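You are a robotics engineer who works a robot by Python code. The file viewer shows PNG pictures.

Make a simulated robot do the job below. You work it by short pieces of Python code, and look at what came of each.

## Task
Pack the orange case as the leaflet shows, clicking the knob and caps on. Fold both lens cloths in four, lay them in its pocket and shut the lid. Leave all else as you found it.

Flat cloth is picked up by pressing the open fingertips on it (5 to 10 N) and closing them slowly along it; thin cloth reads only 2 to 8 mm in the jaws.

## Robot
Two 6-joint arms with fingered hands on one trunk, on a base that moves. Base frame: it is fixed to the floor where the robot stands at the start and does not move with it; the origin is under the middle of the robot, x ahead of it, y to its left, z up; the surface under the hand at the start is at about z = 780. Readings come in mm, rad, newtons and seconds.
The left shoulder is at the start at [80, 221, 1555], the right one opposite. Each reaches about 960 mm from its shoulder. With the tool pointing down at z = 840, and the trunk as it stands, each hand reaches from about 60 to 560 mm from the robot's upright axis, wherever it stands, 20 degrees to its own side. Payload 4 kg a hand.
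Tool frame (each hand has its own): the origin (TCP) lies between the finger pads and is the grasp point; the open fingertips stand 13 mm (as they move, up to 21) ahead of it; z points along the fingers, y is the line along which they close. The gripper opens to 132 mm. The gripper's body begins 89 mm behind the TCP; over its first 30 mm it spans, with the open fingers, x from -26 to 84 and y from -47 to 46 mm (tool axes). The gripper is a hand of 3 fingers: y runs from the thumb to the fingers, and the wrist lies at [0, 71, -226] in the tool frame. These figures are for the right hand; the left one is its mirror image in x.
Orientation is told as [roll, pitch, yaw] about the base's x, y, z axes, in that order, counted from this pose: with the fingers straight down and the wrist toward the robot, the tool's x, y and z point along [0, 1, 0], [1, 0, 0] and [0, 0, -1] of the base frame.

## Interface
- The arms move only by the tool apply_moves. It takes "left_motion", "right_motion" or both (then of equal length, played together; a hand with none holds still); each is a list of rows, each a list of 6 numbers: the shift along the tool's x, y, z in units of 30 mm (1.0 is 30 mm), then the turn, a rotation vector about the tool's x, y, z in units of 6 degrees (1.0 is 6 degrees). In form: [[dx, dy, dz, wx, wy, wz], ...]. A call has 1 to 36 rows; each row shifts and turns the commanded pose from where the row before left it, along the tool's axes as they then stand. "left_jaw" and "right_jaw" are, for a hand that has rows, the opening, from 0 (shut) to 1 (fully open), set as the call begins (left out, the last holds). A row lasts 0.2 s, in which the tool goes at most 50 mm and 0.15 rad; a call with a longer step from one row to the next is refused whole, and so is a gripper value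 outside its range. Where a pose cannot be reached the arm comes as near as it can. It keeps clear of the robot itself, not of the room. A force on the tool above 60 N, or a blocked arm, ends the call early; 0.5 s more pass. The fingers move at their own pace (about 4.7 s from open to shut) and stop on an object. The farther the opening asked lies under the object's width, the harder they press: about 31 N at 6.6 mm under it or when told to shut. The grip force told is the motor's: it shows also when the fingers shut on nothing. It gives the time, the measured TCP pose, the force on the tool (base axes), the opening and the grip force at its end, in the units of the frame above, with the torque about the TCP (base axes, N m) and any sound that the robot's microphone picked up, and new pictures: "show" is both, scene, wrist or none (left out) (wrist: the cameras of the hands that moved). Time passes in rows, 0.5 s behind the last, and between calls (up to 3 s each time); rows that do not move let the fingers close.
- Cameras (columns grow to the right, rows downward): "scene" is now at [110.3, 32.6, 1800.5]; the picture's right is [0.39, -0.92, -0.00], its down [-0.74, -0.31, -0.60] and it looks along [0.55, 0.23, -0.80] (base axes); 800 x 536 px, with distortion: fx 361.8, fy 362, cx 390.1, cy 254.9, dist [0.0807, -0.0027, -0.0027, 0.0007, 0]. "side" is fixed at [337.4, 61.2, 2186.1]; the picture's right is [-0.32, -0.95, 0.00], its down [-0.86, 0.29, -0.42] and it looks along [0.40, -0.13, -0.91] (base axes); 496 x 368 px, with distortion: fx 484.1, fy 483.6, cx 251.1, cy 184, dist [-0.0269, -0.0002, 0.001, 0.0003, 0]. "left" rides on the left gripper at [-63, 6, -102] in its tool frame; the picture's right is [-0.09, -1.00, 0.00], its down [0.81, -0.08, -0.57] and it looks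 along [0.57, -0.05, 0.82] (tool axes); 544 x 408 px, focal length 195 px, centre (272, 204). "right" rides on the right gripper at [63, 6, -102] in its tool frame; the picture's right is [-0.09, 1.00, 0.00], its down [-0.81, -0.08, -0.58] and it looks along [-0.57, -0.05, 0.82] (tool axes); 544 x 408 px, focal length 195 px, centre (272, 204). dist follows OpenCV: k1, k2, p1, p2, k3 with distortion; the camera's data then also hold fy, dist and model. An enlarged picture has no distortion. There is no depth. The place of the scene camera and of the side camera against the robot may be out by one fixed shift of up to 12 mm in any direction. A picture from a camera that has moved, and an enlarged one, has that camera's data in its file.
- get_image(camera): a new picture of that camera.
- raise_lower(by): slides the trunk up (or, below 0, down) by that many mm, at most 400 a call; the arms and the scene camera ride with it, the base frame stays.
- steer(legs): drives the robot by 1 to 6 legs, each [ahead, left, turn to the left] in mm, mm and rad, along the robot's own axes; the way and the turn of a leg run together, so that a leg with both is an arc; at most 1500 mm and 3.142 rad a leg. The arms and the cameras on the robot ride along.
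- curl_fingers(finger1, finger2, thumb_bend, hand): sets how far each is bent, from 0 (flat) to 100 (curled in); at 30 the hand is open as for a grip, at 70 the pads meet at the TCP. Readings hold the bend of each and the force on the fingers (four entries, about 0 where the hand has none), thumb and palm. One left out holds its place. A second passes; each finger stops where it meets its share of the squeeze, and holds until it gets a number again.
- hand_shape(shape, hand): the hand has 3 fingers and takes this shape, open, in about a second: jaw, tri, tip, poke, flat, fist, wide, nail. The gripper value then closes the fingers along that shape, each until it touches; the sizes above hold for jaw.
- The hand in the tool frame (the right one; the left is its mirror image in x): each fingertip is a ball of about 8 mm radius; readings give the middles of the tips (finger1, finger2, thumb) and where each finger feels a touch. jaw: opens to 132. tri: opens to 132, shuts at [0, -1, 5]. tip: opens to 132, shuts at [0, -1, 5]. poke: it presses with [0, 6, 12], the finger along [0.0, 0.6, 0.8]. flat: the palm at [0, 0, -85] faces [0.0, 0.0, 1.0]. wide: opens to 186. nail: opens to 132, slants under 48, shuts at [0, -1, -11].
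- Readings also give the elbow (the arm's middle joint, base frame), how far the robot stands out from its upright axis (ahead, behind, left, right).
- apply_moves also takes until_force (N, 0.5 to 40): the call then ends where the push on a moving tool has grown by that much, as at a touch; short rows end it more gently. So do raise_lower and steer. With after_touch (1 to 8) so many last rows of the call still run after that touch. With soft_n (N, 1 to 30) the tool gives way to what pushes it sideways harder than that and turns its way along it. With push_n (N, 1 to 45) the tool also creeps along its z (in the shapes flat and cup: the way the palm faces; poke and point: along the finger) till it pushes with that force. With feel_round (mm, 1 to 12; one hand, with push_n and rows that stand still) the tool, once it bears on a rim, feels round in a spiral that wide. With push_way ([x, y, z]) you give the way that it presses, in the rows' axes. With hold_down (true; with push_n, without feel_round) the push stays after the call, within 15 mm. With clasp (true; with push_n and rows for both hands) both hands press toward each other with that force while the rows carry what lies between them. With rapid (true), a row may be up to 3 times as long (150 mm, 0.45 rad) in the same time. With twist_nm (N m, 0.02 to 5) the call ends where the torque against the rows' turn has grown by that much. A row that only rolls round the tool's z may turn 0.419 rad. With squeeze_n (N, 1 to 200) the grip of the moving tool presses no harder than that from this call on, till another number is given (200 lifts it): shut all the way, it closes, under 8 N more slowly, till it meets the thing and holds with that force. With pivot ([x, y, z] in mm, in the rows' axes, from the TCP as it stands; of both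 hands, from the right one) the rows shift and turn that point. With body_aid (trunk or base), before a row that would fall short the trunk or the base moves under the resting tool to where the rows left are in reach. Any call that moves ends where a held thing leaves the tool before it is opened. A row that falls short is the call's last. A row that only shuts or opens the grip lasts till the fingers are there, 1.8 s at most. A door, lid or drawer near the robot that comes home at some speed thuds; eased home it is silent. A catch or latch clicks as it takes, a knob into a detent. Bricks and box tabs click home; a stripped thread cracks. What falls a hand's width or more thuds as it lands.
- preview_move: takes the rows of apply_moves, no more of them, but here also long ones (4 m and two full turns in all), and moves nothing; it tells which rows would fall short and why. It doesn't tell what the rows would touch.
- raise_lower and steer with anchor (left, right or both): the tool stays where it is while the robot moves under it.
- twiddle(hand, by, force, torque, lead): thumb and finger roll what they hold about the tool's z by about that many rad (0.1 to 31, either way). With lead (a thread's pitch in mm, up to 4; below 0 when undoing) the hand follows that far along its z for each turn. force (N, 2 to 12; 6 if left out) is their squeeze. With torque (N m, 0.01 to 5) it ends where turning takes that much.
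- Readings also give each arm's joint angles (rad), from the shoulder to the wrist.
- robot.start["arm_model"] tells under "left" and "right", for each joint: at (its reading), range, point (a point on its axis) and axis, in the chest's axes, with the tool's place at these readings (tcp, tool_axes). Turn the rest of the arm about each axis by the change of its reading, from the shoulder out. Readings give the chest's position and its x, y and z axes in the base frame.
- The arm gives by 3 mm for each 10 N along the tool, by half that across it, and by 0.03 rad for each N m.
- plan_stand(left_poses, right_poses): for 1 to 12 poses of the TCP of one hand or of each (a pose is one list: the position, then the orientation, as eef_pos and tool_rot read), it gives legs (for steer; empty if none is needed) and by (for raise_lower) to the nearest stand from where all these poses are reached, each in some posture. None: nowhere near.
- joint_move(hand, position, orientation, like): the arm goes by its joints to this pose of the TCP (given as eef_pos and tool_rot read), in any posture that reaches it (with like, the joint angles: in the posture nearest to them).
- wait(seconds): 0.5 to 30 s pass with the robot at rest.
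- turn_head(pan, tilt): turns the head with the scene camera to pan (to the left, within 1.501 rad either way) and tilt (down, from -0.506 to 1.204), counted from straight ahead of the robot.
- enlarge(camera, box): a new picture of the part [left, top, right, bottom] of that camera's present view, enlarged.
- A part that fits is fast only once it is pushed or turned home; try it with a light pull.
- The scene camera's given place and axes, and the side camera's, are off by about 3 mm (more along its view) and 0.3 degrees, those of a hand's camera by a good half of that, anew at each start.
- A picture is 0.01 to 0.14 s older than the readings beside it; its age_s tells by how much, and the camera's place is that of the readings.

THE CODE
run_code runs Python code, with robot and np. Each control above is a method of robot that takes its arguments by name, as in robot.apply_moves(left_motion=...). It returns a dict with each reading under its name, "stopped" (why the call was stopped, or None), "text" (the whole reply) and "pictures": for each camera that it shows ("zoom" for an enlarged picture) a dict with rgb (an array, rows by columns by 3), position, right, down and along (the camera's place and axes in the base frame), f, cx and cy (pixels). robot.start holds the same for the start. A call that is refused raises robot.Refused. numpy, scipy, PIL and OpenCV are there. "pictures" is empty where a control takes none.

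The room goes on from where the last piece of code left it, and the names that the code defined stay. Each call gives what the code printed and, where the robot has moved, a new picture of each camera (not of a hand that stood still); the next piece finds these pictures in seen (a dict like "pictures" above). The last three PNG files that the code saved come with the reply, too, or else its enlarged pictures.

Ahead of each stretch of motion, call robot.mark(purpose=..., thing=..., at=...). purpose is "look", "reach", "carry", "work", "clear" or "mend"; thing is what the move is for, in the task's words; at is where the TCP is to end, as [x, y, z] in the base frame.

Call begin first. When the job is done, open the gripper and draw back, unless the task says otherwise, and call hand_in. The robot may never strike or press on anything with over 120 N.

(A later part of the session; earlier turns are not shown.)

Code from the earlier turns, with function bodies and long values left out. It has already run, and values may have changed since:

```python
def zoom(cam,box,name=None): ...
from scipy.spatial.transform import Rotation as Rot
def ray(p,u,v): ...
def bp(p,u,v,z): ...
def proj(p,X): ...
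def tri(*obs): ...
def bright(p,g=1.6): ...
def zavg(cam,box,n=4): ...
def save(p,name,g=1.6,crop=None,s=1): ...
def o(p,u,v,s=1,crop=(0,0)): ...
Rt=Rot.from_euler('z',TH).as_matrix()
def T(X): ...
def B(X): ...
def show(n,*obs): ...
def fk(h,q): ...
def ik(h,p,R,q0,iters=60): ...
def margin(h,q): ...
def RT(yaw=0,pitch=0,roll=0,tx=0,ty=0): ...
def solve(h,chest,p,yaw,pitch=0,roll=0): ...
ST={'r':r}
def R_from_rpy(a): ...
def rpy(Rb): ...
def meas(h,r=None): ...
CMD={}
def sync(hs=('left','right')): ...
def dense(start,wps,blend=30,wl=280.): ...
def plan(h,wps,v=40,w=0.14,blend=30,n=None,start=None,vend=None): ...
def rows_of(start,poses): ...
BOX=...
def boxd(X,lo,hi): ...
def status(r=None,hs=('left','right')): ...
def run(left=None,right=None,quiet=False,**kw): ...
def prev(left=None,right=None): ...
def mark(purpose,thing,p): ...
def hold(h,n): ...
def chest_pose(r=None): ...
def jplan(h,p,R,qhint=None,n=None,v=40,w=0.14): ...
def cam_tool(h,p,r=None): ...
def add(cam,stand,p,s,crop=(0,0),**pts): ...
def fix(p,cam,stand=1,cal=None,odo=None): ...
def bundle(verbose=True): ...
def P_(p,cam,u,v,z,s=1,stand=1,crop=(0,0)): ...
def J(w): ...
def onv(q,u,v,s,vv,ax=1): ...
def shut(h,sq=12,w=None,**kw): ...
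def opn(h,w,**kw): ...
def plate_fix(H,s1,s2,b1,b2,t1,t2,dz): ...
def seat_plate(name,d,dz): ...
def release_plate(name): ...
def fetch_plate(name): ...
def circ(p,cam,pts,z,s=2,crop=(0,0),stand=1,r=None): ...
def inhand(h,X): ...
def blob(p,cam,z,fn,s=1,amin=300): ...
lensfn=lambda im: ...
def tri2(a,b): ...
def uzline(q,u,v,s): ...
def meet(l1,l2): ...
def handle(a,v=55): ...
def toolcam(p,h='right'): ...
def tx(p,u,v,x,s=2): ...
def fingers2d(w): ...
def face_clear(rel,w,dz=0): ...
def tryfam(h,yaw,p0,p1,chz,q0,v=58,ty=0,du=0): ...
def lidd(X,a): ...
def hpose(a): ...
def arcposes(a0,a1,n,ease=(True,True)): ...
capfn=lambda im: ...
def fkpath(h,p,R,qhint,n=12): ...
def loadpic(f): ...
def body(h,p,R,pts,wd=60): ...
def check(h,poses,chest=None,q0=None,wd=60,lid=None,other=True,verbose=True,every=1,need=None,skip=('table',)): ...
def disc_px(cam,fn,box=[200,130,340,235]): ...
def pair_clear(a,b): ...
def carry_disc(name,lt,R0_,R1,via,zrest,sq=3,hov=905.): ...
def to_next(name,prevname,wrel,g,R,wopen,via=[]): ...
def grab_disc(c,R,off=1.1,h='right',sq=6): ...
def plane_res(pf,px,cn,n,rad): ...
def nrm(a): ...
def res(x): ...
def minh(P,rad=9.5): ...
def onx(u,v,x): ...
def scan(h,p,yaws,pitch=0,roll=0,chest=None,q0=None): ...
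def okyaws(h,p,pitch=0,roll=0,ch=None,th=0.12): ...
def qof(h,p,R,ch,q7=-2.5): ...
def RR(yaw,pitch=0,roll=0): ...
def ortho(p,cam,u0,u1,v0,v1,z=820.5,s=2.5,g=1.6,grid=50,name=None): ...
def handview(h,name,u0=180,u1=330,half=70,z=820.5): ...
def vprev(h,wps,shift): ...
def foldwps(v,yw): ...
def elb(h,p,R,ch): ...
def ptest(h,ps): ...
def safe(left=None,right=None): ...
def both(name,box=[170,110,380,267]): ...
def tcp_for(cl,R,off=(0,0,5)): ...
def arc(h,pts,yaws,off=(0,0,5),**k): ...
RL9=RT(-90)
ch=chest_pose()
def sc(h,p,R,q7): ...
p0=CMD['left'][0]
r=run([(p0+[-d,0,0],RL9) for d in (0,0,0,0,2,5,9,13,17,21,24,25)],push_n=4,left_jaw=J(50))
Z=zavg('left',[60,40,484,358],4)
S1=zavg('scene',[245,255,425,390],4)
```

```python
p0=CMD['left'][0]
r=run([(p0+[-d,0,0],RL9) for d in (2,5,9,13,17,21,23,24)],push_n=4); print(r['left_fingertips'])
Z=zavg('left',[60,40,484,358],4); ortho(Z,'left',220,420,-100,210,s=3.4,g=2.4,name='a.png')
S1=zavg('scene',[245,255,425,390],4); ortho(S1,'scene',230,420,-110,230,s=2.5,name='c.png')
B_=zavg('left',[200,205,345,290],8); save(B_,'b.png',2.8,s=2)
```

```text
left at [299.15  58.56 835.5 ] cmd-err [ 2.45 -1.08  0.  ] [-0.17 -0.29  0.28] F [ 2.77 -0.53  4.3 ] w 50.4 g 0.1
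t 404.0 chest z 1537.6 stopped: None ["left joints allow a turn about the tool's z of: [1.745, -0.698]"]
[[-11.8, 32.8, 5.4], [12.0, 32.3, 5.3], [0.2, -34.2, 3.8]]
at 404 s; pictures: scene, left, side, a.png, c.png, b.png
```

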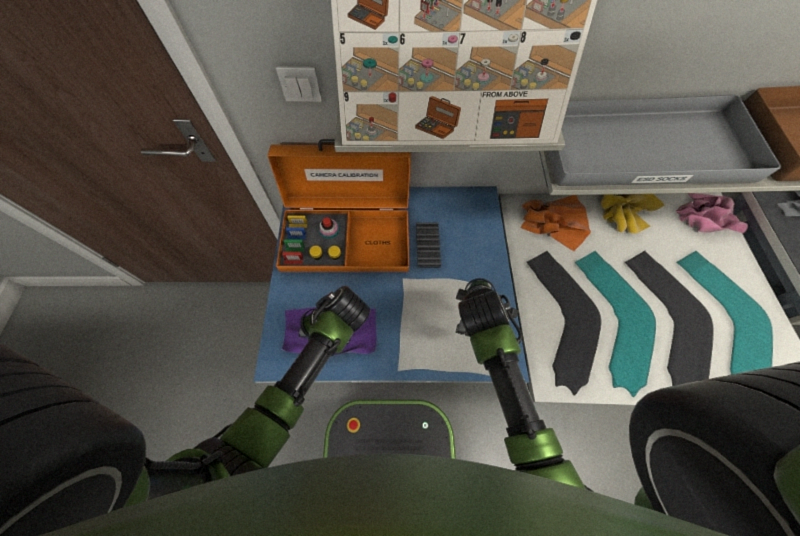

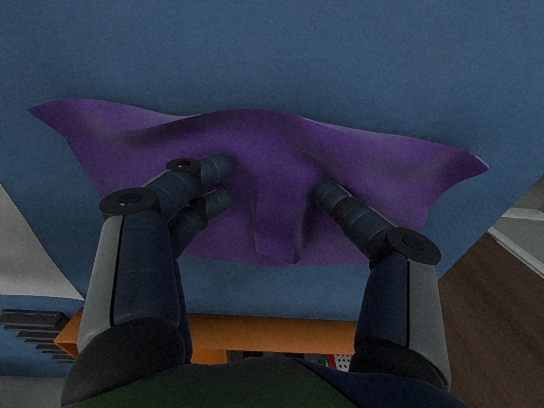

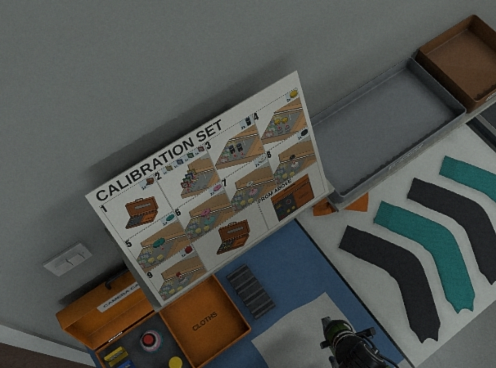

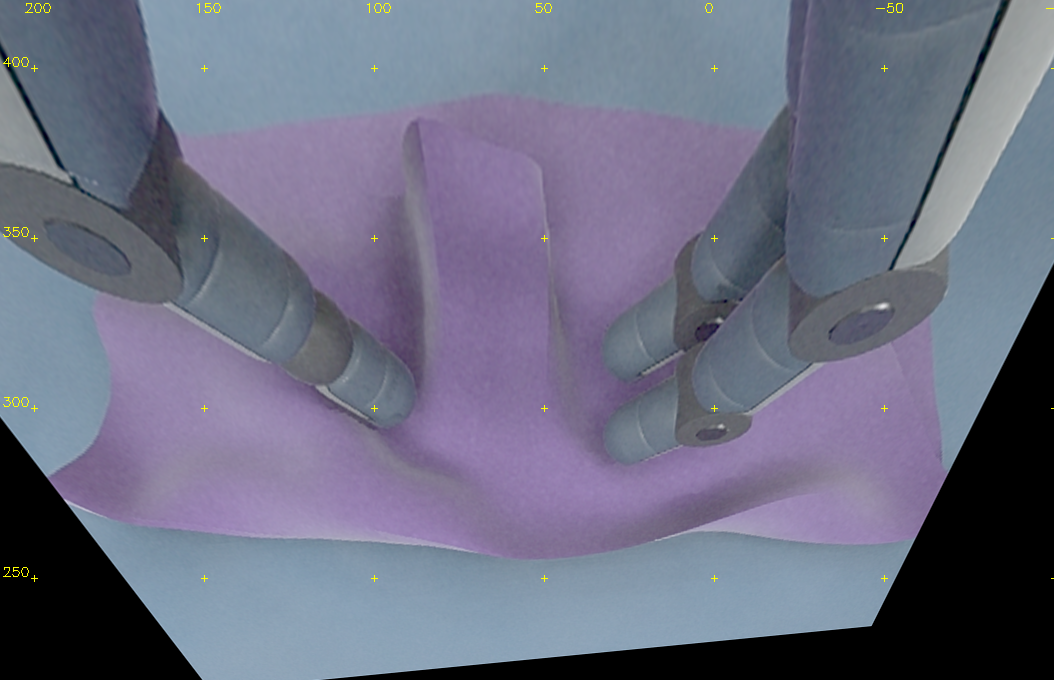

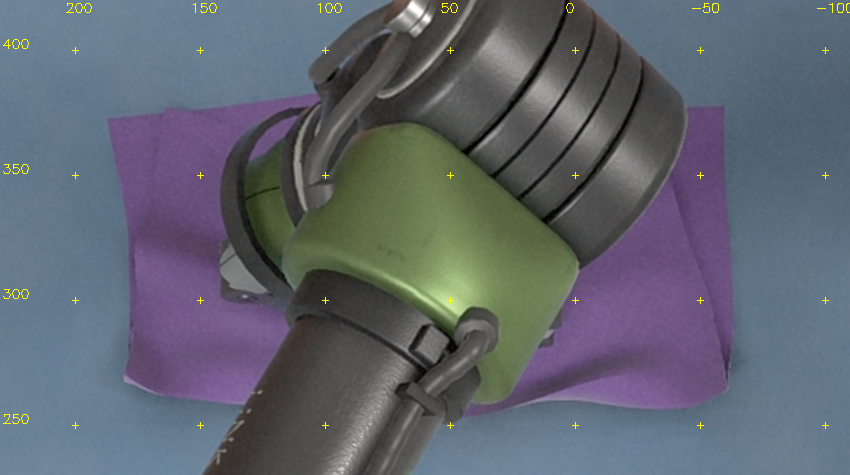

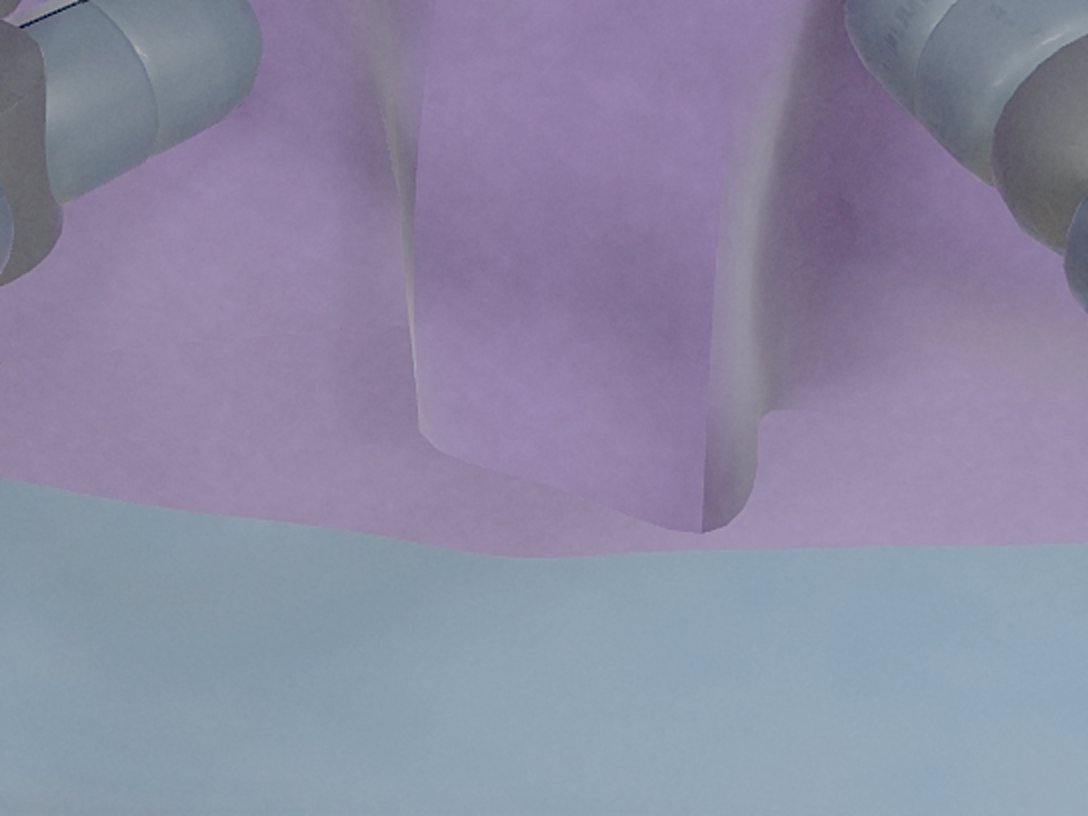

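```python
p0=CMD['left'][0]; g=np.array([275.,60.,842])
pL=plan('left',[(p0+[0,0,20],RL9),(g+[0,0,16],RL9),(g,RL9)],v=11,blend=9); safe(pL)
mark('reach','purple lens cloth',[275,60,835]); run(pL,quiet=True,left_jaw=J(46)); mark('work','purple lens cloth',[275,60,835])
r=run(hold('left',3),push_n=7)
r=run(hold('left',12),push_n=7,left_jaw=0.0,squeeze_n=16); print(r['left_fingertips'])
Z=zavg('left',[60,40,484,358],4); ortho(Z,'left',220,420,-100,210,s=3.4,g=2.4,name='a.png')
B_=zavg('left',[170,110,380,267],6); save(B_,'b.png',2.8,s=2)
S1=zavg('scene',[245,255,425,390],4); ortho(S1,'scene',230,420,-110,230,s=2.5,name='c.png')
```

```text
left at [290.4   59.33 847.1 ] cmd-err [ 0.13 -0.25 -7.2 ] [0.   0.23 0.12] F [ 0.99 -0.2  -0.3 ] w 45.2 g 0.1
t 406.2 chest z 1537.5 stopped: None ["left joints allow a turn about the tool's z of: [1.745, -0.524]"]
left at [290.27  59.27 842.5 ] cmd-err [-0.12 -0.07 -4.6 ] [-0.   -0.11 -0.  ] F [-0.28 -0.23 -0.3 ] w 0.0 g 16.1
t 410.4 chest z 1537.5 stopped: None ["left joints allow a turn about the tool's z of: [1.745, -0.524]"]
[[-12.0, 0.5, 5.1], [12.4, 0.3, 5.4], [0.0, -1.9, 2.8]]
at 412 s; pictures: scene, left, side, a.png, b.png, c.png
```

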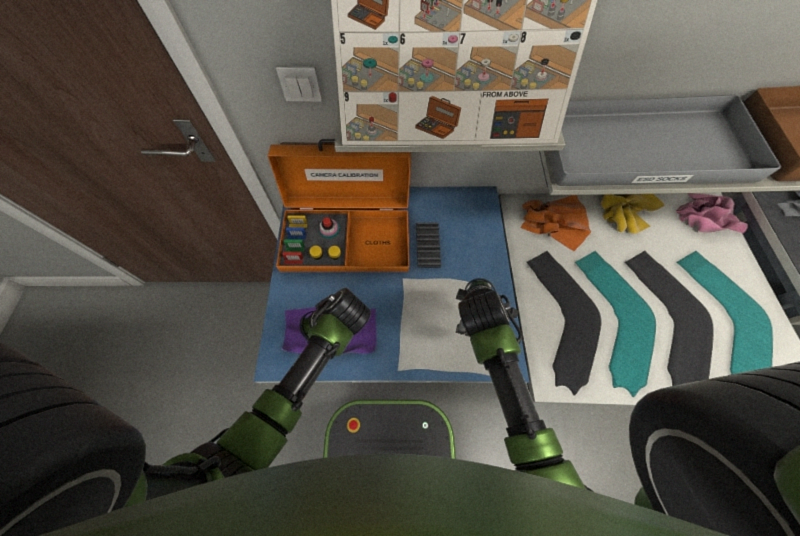

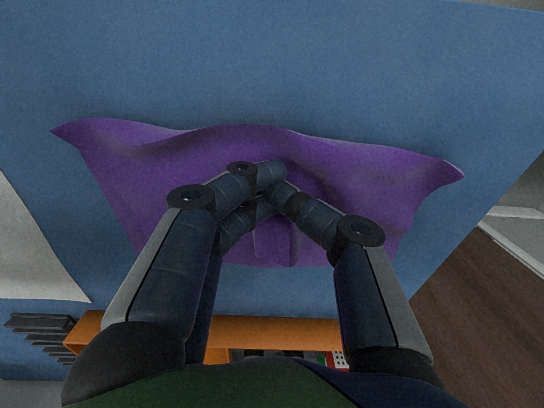

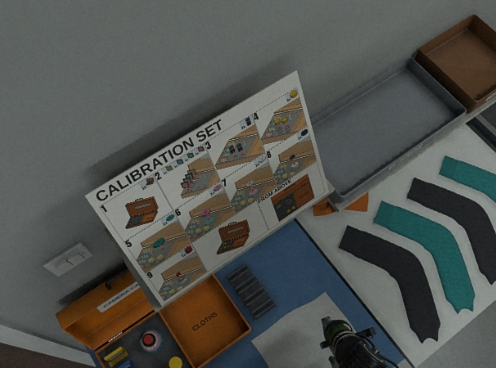

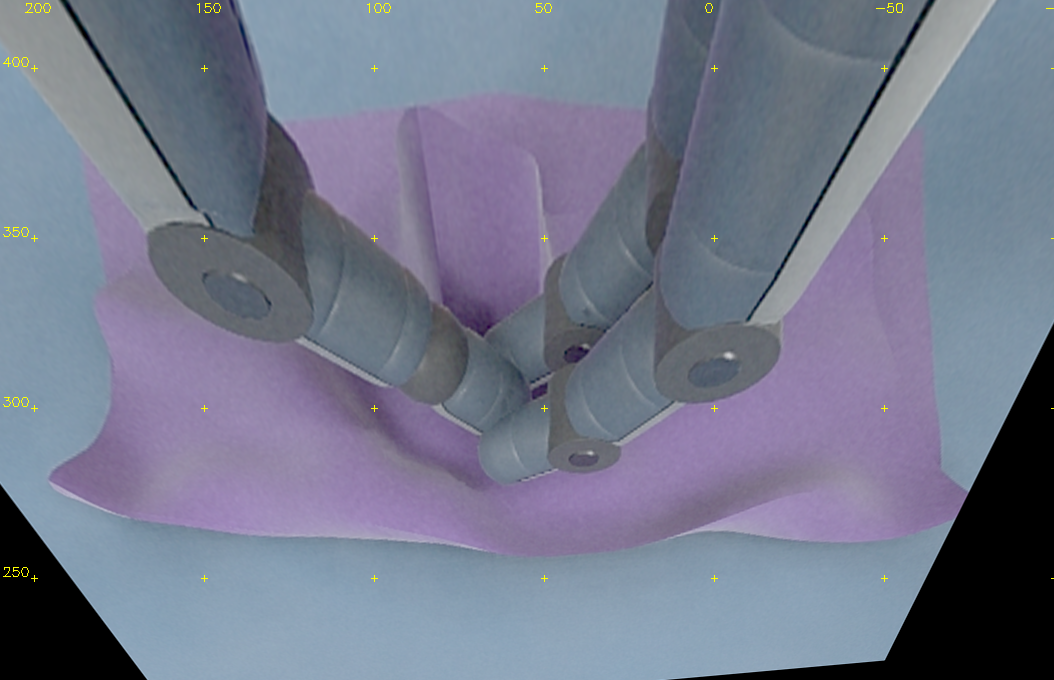

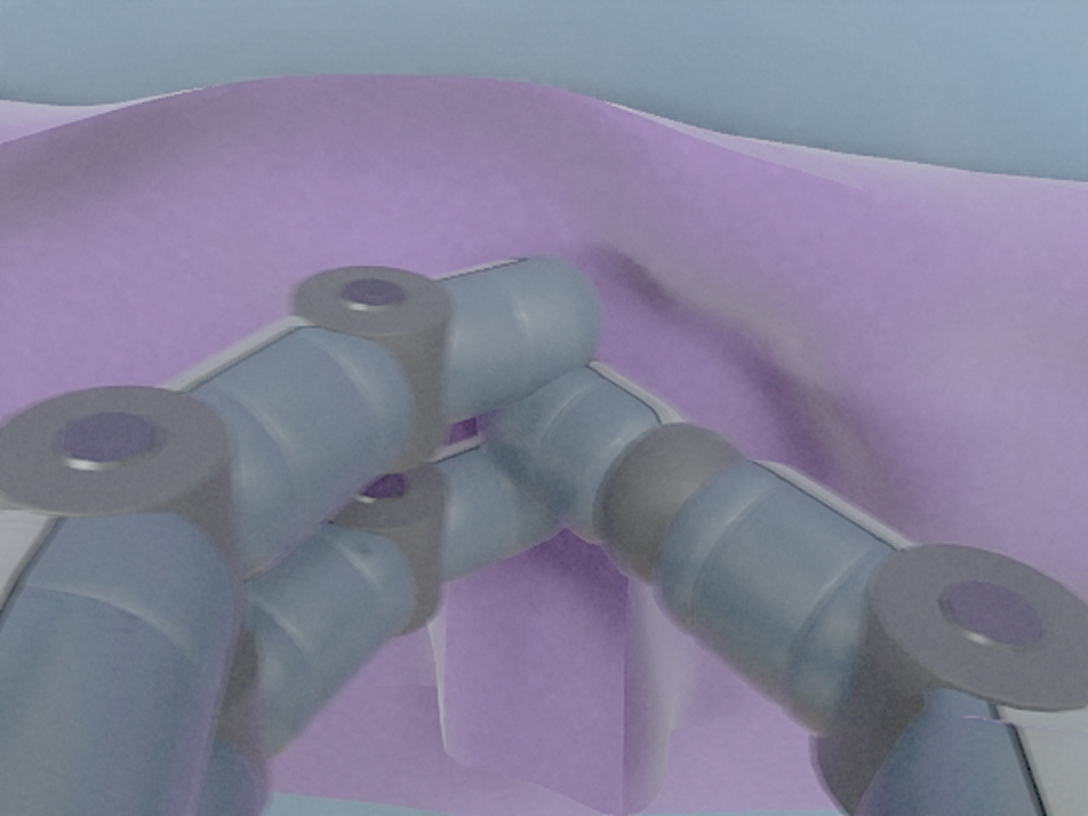

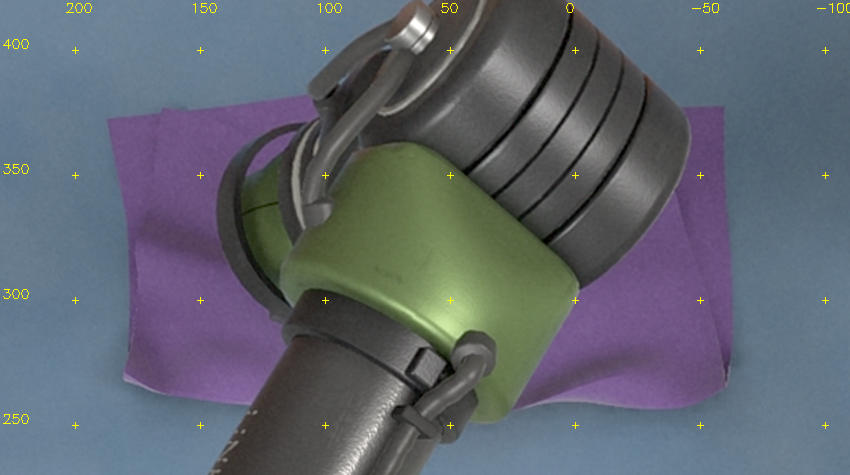

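```python
def go(left=None,right=None,**kw):
    safe(left,right); r=run(left,right,**kw); assert r['stopped'] is None,r['stopped']; assert 'out of reach' not in r['text']; return r
def press(hs,n=7,rows=3):
    for k in range(3):
        r=run(**{h:hold(h,rows) for h in hs},push_n=n,quiet=True)
        if all(r[h+'_wrist_force'][2]>0.55*n for h in hs): status(r,hs); return r
    status(r,hs); raise AssertionError('no press')
p0=CMD['left'][0]; g=np.array([275.,60.,841])
mark('mend','purple lens cloth',[275,60,835])
go([(p0+[0,0,z],RL9) for z in (8,14,16,16,16,16,16)],left_jaw=J(46),quiet=True)
go(plan('left',[(g+[0,0,15],RL9),(g,RL9)],v=10,blend=8))
mark('work','purple lens cloth',[275,60,835]); press(['left'])
r=run(hold('left',11),push_n=7,left_jaw=0.0,squeeze_n=16); print(r['left_fingertips'])
Z=zavg('left',[60,40,484,358],4); ortho(Z,'left',220,420,-100,210,s=3.4,g=2.4,name='a.png')
B_=zavg('left',[170,110,380,267],6); save(B_,'b.png',2.8,s=2)
S1=zavg('scene',[245,255,425,390],4); ortho(S1,'scene',230,420,-110,230,s=2.5,name='c.png')
```

```text
left at [275.    61.29 840.8 ] cmd-err [ 0.    1.29 -0.2 ] [-0.11 -0.11 -0.18] F [ 0.24 -0.59 -0.3 ] w 46.4 g 0.0
t 416.0 chest z 1537.5 stopped: None ["left joints allow a turn about the tool's z of: [1.745, -0.698]"]
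left at [275.1   61.27 835.8 ] cmd-err [0. 0. 0.] [0. 0. 0.] F [0.82 0.27 5.4 ] w 46.8 g 0.0
t 416.9 chest z 1537.6 stopped: None ["left joints allow a turn about the tool's z of: [1.745, -0.698]"]
left at [275.3   60.57 834.  ] cmd-err [ 0.21 -0.69 -1.8 ] [-0.29 -0.17  0.  ] F [-0.35 -2.19  7.9 ] w 8.8 g 15.6
t 422.0 chest z 1537.5 stopped: None ["left joints allow a turn about the tool's z of: [1.745, -0.698]"]
[[-12.1, 9.1, 2.2], [12.5, 2.5, 3.9], [-0.6, -9.2, 1.3]]
at 422 s; pictures: scene, left, side, a.png, b.png, c.png
```

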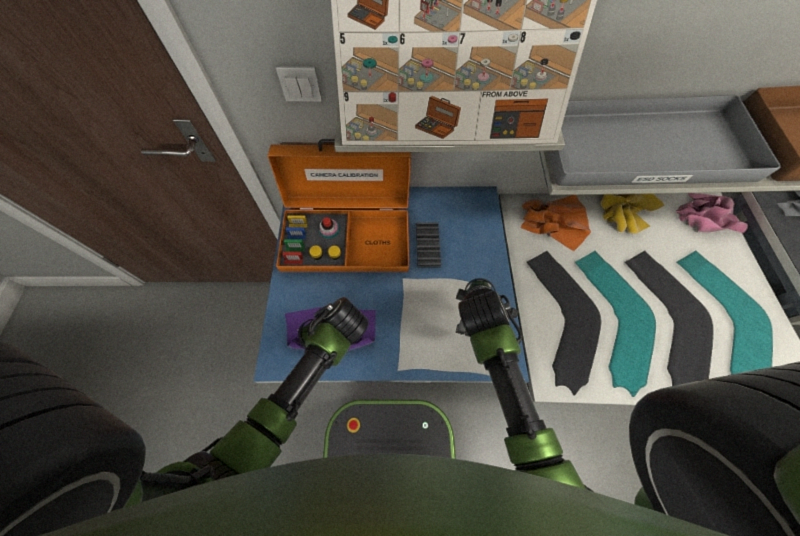

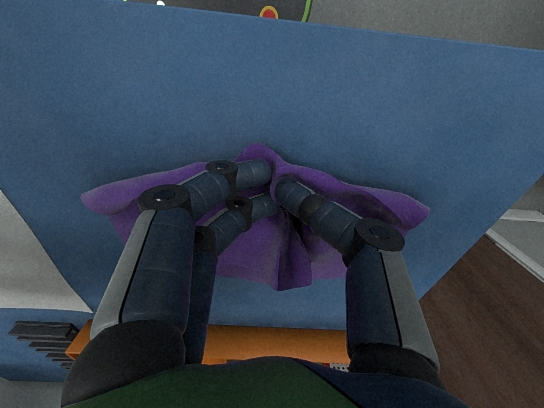

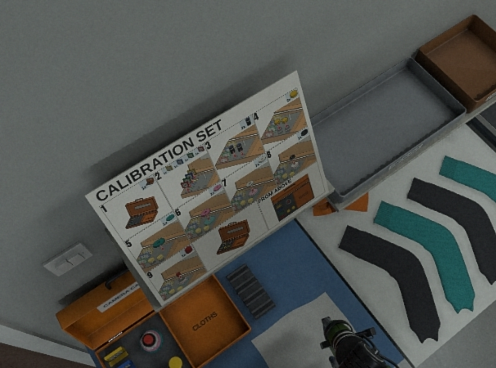

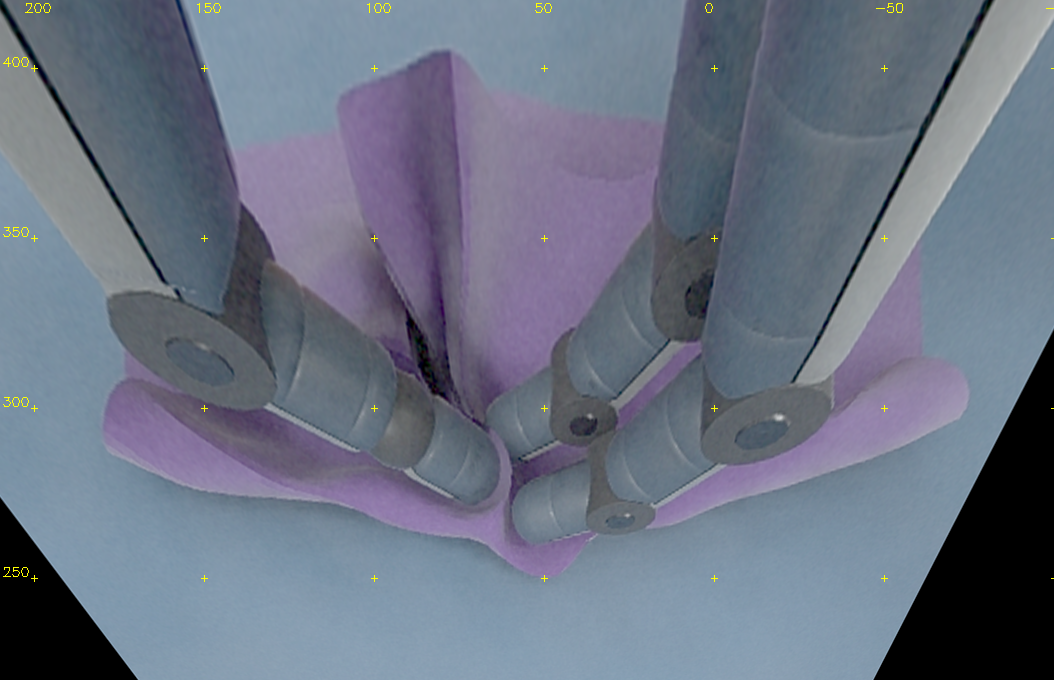

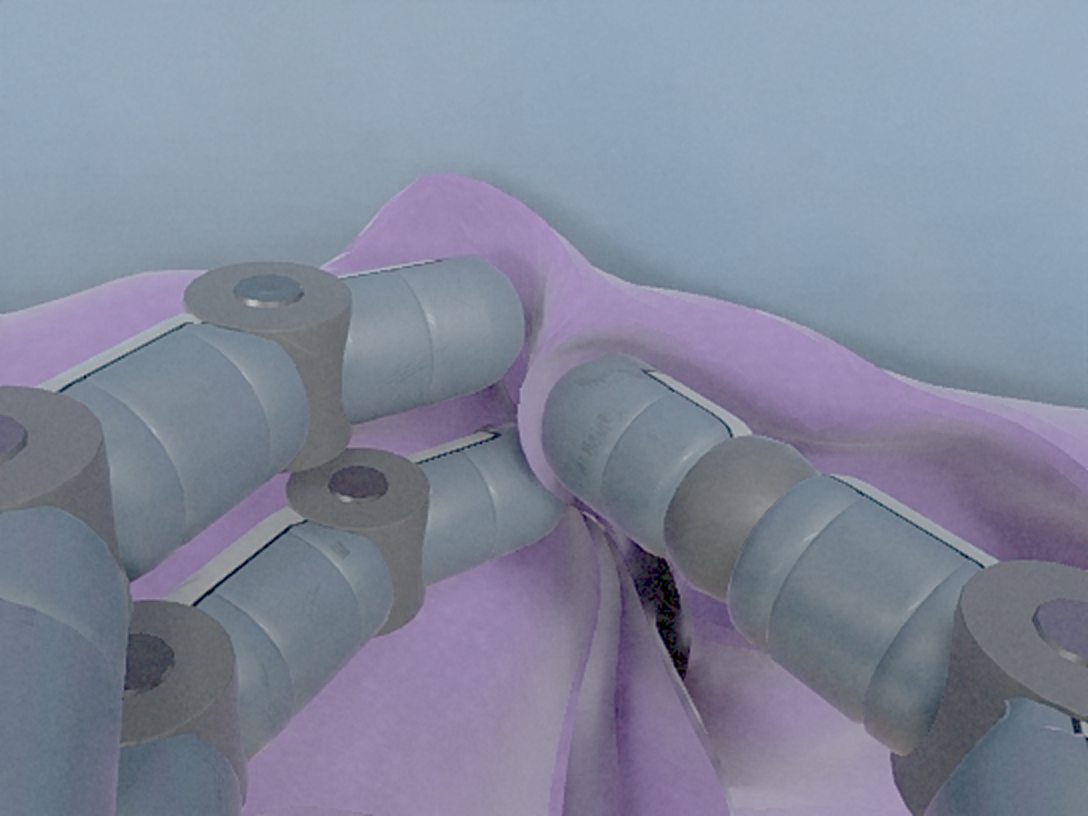

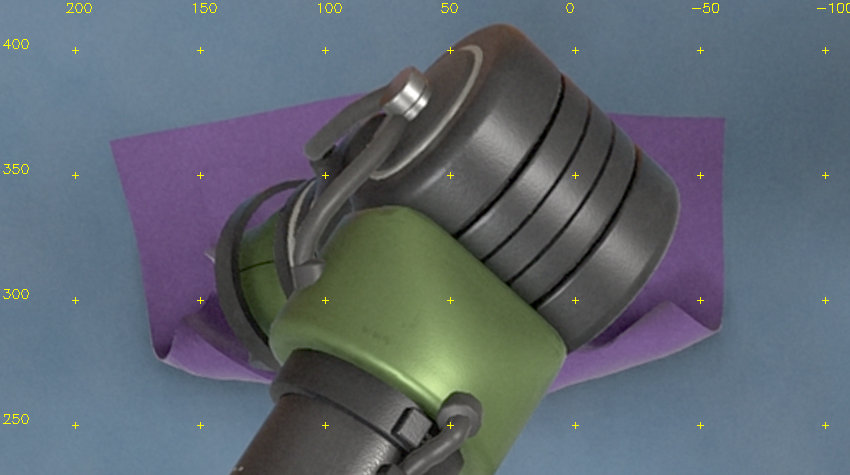

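```python
RLt=RT(-90,20,-18); p0=CMD['left'][0]; cl=p0+RL9@[0,0,3]
pL=plan('left',[(p0+[0,0,5],RL9),(tcp_for(cl+[-3,0,10],RLt,(0,0,3)),RLt)],blend=4,w=0.12); check('left',pL,wd=10); safe(pL)
Rf=RT(-90); tR=np.array([385.,-70,925.])
qt,m=qof('right',tR,Rf,ch,2.0); print(qt,m)
q0=np.array(ST['r']['right_joint angles']); cp,cR=chest_pose()
qL=qof('left',*pL[-1],ch,-1)[0]; oth=body('left',pL[-1][0],pL[-1][1],fk('left',qL)[2]@cR.T+cp,10)
for s in np.linspace(0,1,11):
    q=q0+(qt-q0)*s; p,R,pts,_=fk('right',q); p=cR@p+cp; R=cR@R; X,rad,nm=body('right',p,R,pts@cR.T+cp,44)
    d=(np.linalg.norm(X[:,None]-oth[0][None],axis=2)-oth[1][None]).min(1)-rad
    print(p.round(),R[:,2].round(2),'low',round((X[:,2]-rad).min()),'other',round(d.min()),'case',round((boxd(X,*BOX['case'])-rad).min()))
```

```text
left 6 rows; ikerr 0.0 margin 0.31 dq 0.14 {'table': (4, 'tip')} q [-0.37 -0.54  0.    1.83 -0.53 -1.16 -0.96]
[-0.48  0.01  0.    1.63  0.63 -1.33  2.  ] 0.6820915565440338
[ 332. -291.  904.] [ 0.    0.01 -1.  ] low 888 other 243 case 190
[ 353. -225.  908.] [ 0.08  0.35 -0.93] low 889 other 216 case 137
[ 383. -171.  927.] [ 0.23  0.59 -0.77] low 901 other 184 case 99
[ 418. -136.  951.] [ 0.43  0.69 -0.59] low 918 other 185 case 82
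[ 453. -119.  970.] [ 0.62  0.65 -0.44] low 929 other 189 case 81
[ 481. -118.  978.] [ 0.77  0.5  -0.39] low 934 other 180 case 82
[ 495. -122.  973.] [ 0.84  0.3  -0.45] low 932 other 189 case 78
[ 492. -124.  956.] [ 0.79  0.12 -0.6 ] low 924 other 190 case 67
[ 470. -118.  937.] [ 0.62 -0.01 -0.79] low 911 other 170 case 60
[ 433. -100.  923.] [ 0.34 -0.04 -0.94] low 904 other 145 case 67
[385. -70. 925.] [-0.  0. -1.] low 909 other 118 case 100
at 422 s; pictures: scene, side
```

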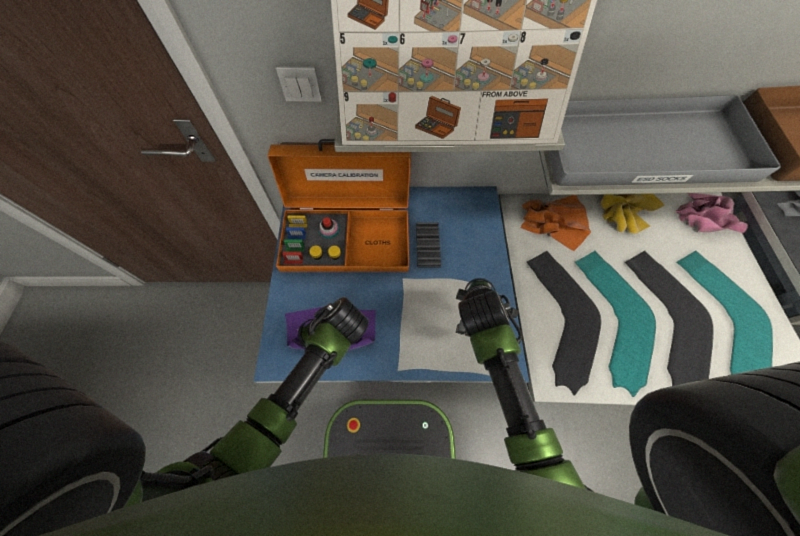

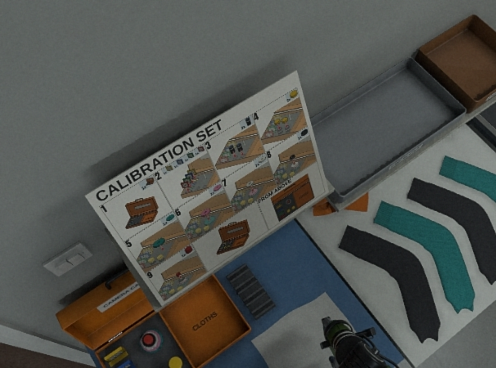

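```python
def rpy_of(R):
    Rb=Rt@R; a=Rot.from_matrix(Rb@R_from_rpy([0,0,0]).T).as_euler('xyz'); assert np.abs(R_from_rpy(a)-Rb).max()<1e-6; return [float(x) for x in a]
go(pL)
mark('reach','purple lens cloth',[378,60,835])
r=robot.joint_move(hand='right',position=[float(x) for x in B(tR)],orientation=rpy_of(Rf),like=[float(x) for x in qt]); ST['r']=r; sync(['right']); status(); print(r['right_joint angles'])
pR=plan('right',[(np.array([384,40,890.]),Rf),(np.array([383,60,868.]),Rf)],blend=20,v=34); check('right',pR,wd=46,need=8)
go(None,pR)
Z=zavg('right',[100,60,444,318],4); ortho(Z,'right',290,430,-70,190,s=4,g=2.2,name='a.png')
B_=zavg('right',[170,110,380,267],6); save(B_,'b.png',2.6,s=2)
```

```text
left at [270.58  62.22 840.8 ] cmd-err [-0.75  0.72 -2.88] [ 0.23  0.22 -0.05] F [ 3.44 -0.73 -1.4 ] w 8.0 g 15.7
t 423.9 chest z 1537.5 stopped: None ["left joints allow a turn about the tool's z of: [1.222, -2.793]"]
left at [271.17  62.46 840.4 ] cmd-err [-0.16  0.96 -3.28] [ 0.23  0.22 -0.05] F [ 3.61 -1.2  -1.1 ] w 7.6 g 16.1
right at [385.44 -70.2  924.8 ] cmd-err [0. 0. 0.] [0. 0. 0.] F [ 0.05 -0.54  0.  ] w 44.4 g 0.1
t 429.2 chest z 1537.5 stopped: None []
[-0.483, 0.002, 0.0, 1.646, 0.627, -1.328, 2.0]
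right 6 rows; ikerr 0.0 margin 0.71 dq 0.1 {'table': (33, 'tip')} q [-0.74  0.24  0.    1.18  0.6  -0.99  2.09]
right at [383.43  60.43 867.8 ] cmd-err [ 0.43  0.43 -0.2 ] [-0.11 -0.    0.1 ] F [ 0.23 -0.28  1.  ] w 44.4 g 0.0
t 430.8 chest z 1537.5 stopped: None ["right joints allow a turn about the tool's z of: [0.524, -1.745]"]
at 431 s; pictures: scene, right, left, side, a.png, b.png
```

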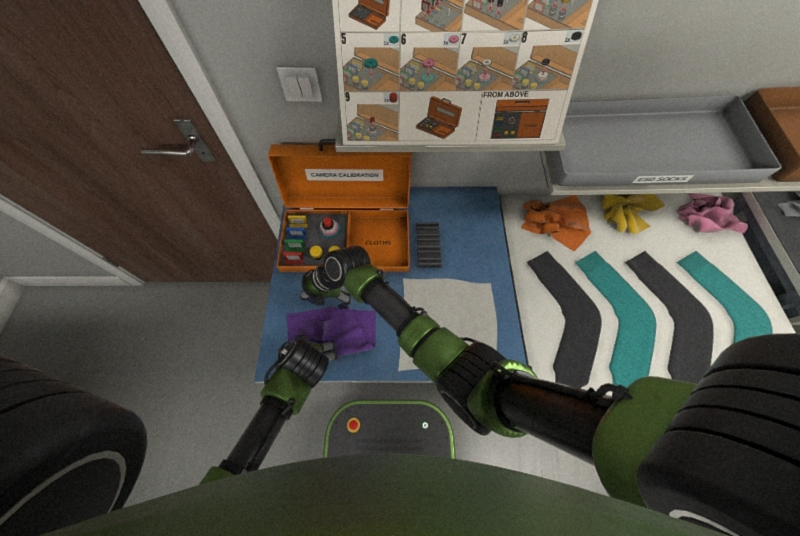

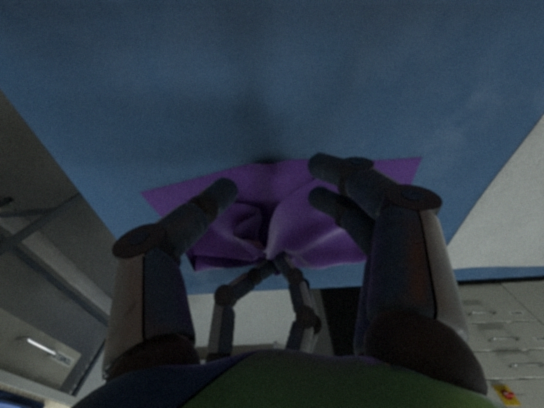

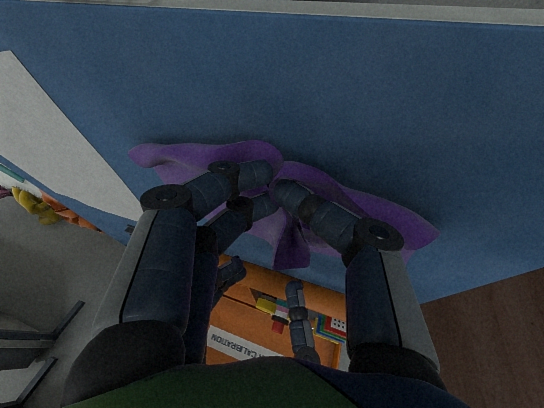

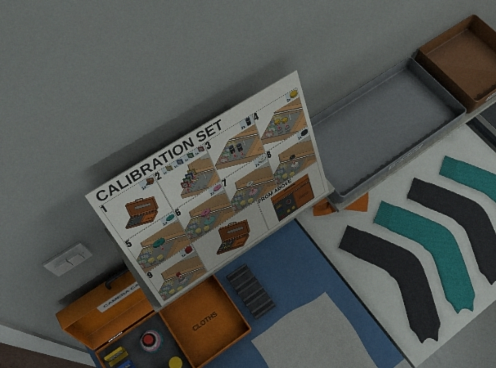

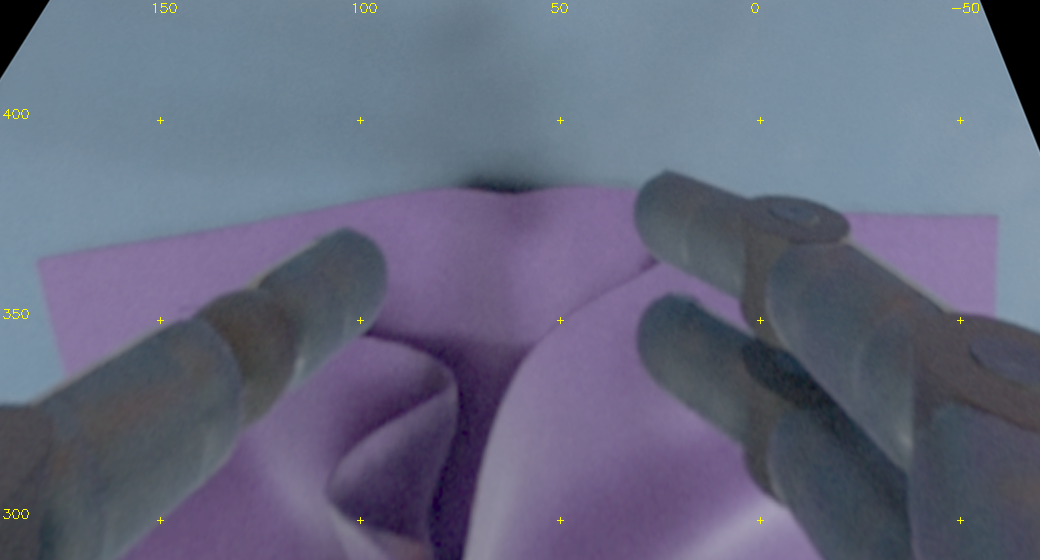

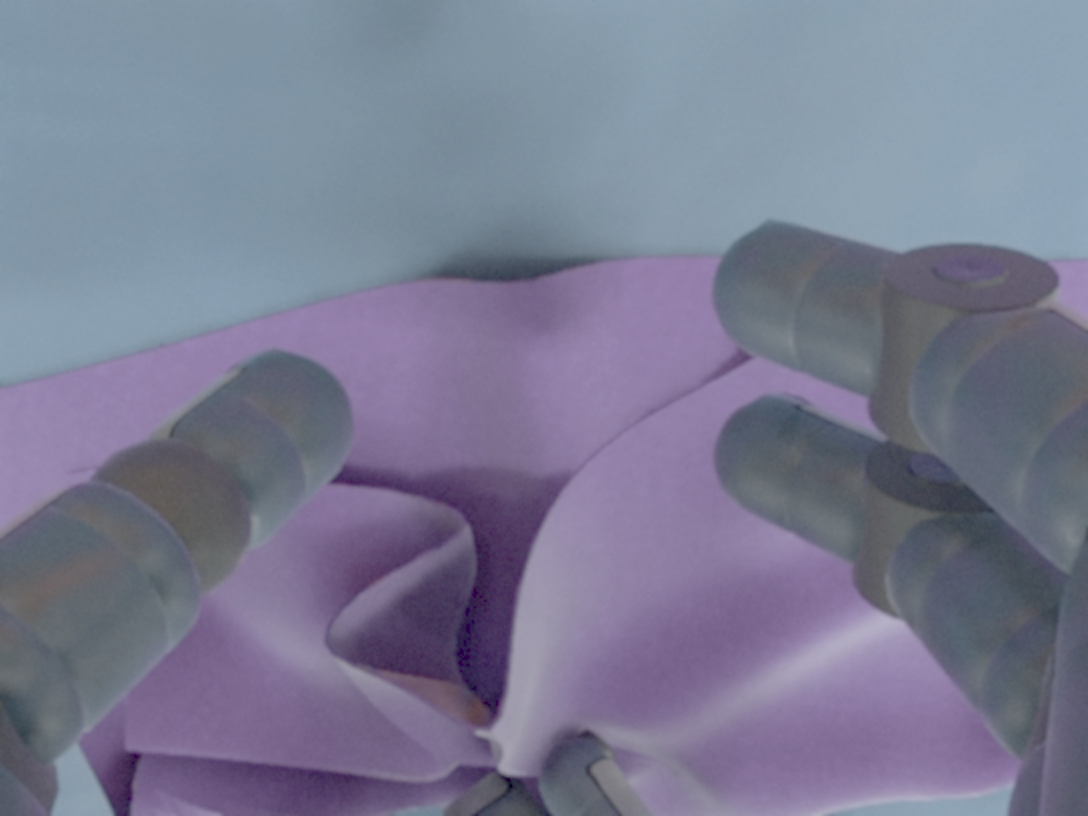

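```python
Rf=RT(-76); g=np.array([374.,61.5,840.5])
pR=plan('right',[(g+[3,0,10],Rf),(g,Rf)],v=9,blend=5); check('right',pR,wd=44,need=3)
go(None,pR,right_jaw=J(40),quiet=True); mark('work','purple lens cloth',[374,61,835]); press(['right'])
B0=zavg('right',[170,110,380,267],6); save(B0,'a.png',2.6,s=2)
r=run(None,hold('right',10),push_n=7,right_jaw=0.0,squeeze_n=16); print(r['right_fingertips'])
B_=zavg('right',[170,110,380,267],6); save(B_,'b.png',2.6,s=2)
S1=zavg('scene',[245,255,425,390],4); ortho(S1,'scene',230,420,-110,230,s=2.5,name='c.png')
```

```text
right 5 rows; ikerr 0.0 margin 0.92 dq 0.12 {'table': (5, 'tip')} q [-0.73  0.3   0.    1.01  0.71 -1.06  1.78]
right at [373.83  62.2  834.6 ] cmd-err [0. 0. 0.] [0. 0. 0.] F [-1.11 -0.92  4.9 ] w 41.6 g 0.0
t 433.4 chest z 1537.6 stopped: None ["right joints allow a turn about the tool's z of: [0.873, -1.047]"]
right at [374.3   62.37 832.3 ] cmd-err [ 0.47  0.17 -2.3 ] [0.22 0.06 0.52] F [-1.03 -0.63  7.1 ] w 5.6 g 16.2
t 438.0 chest z 1537.5 stopped: None ["right joints allow a turn about the tool's z of: [0.873, -1.047]"]
[[11.3, -1.4, 2.7], [-11.7, 0.6, 2.8], [-0.4, -13.2, 1.8]]
at 439 s; pictures: scene, right, side, a.png, b.png, c.png
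```

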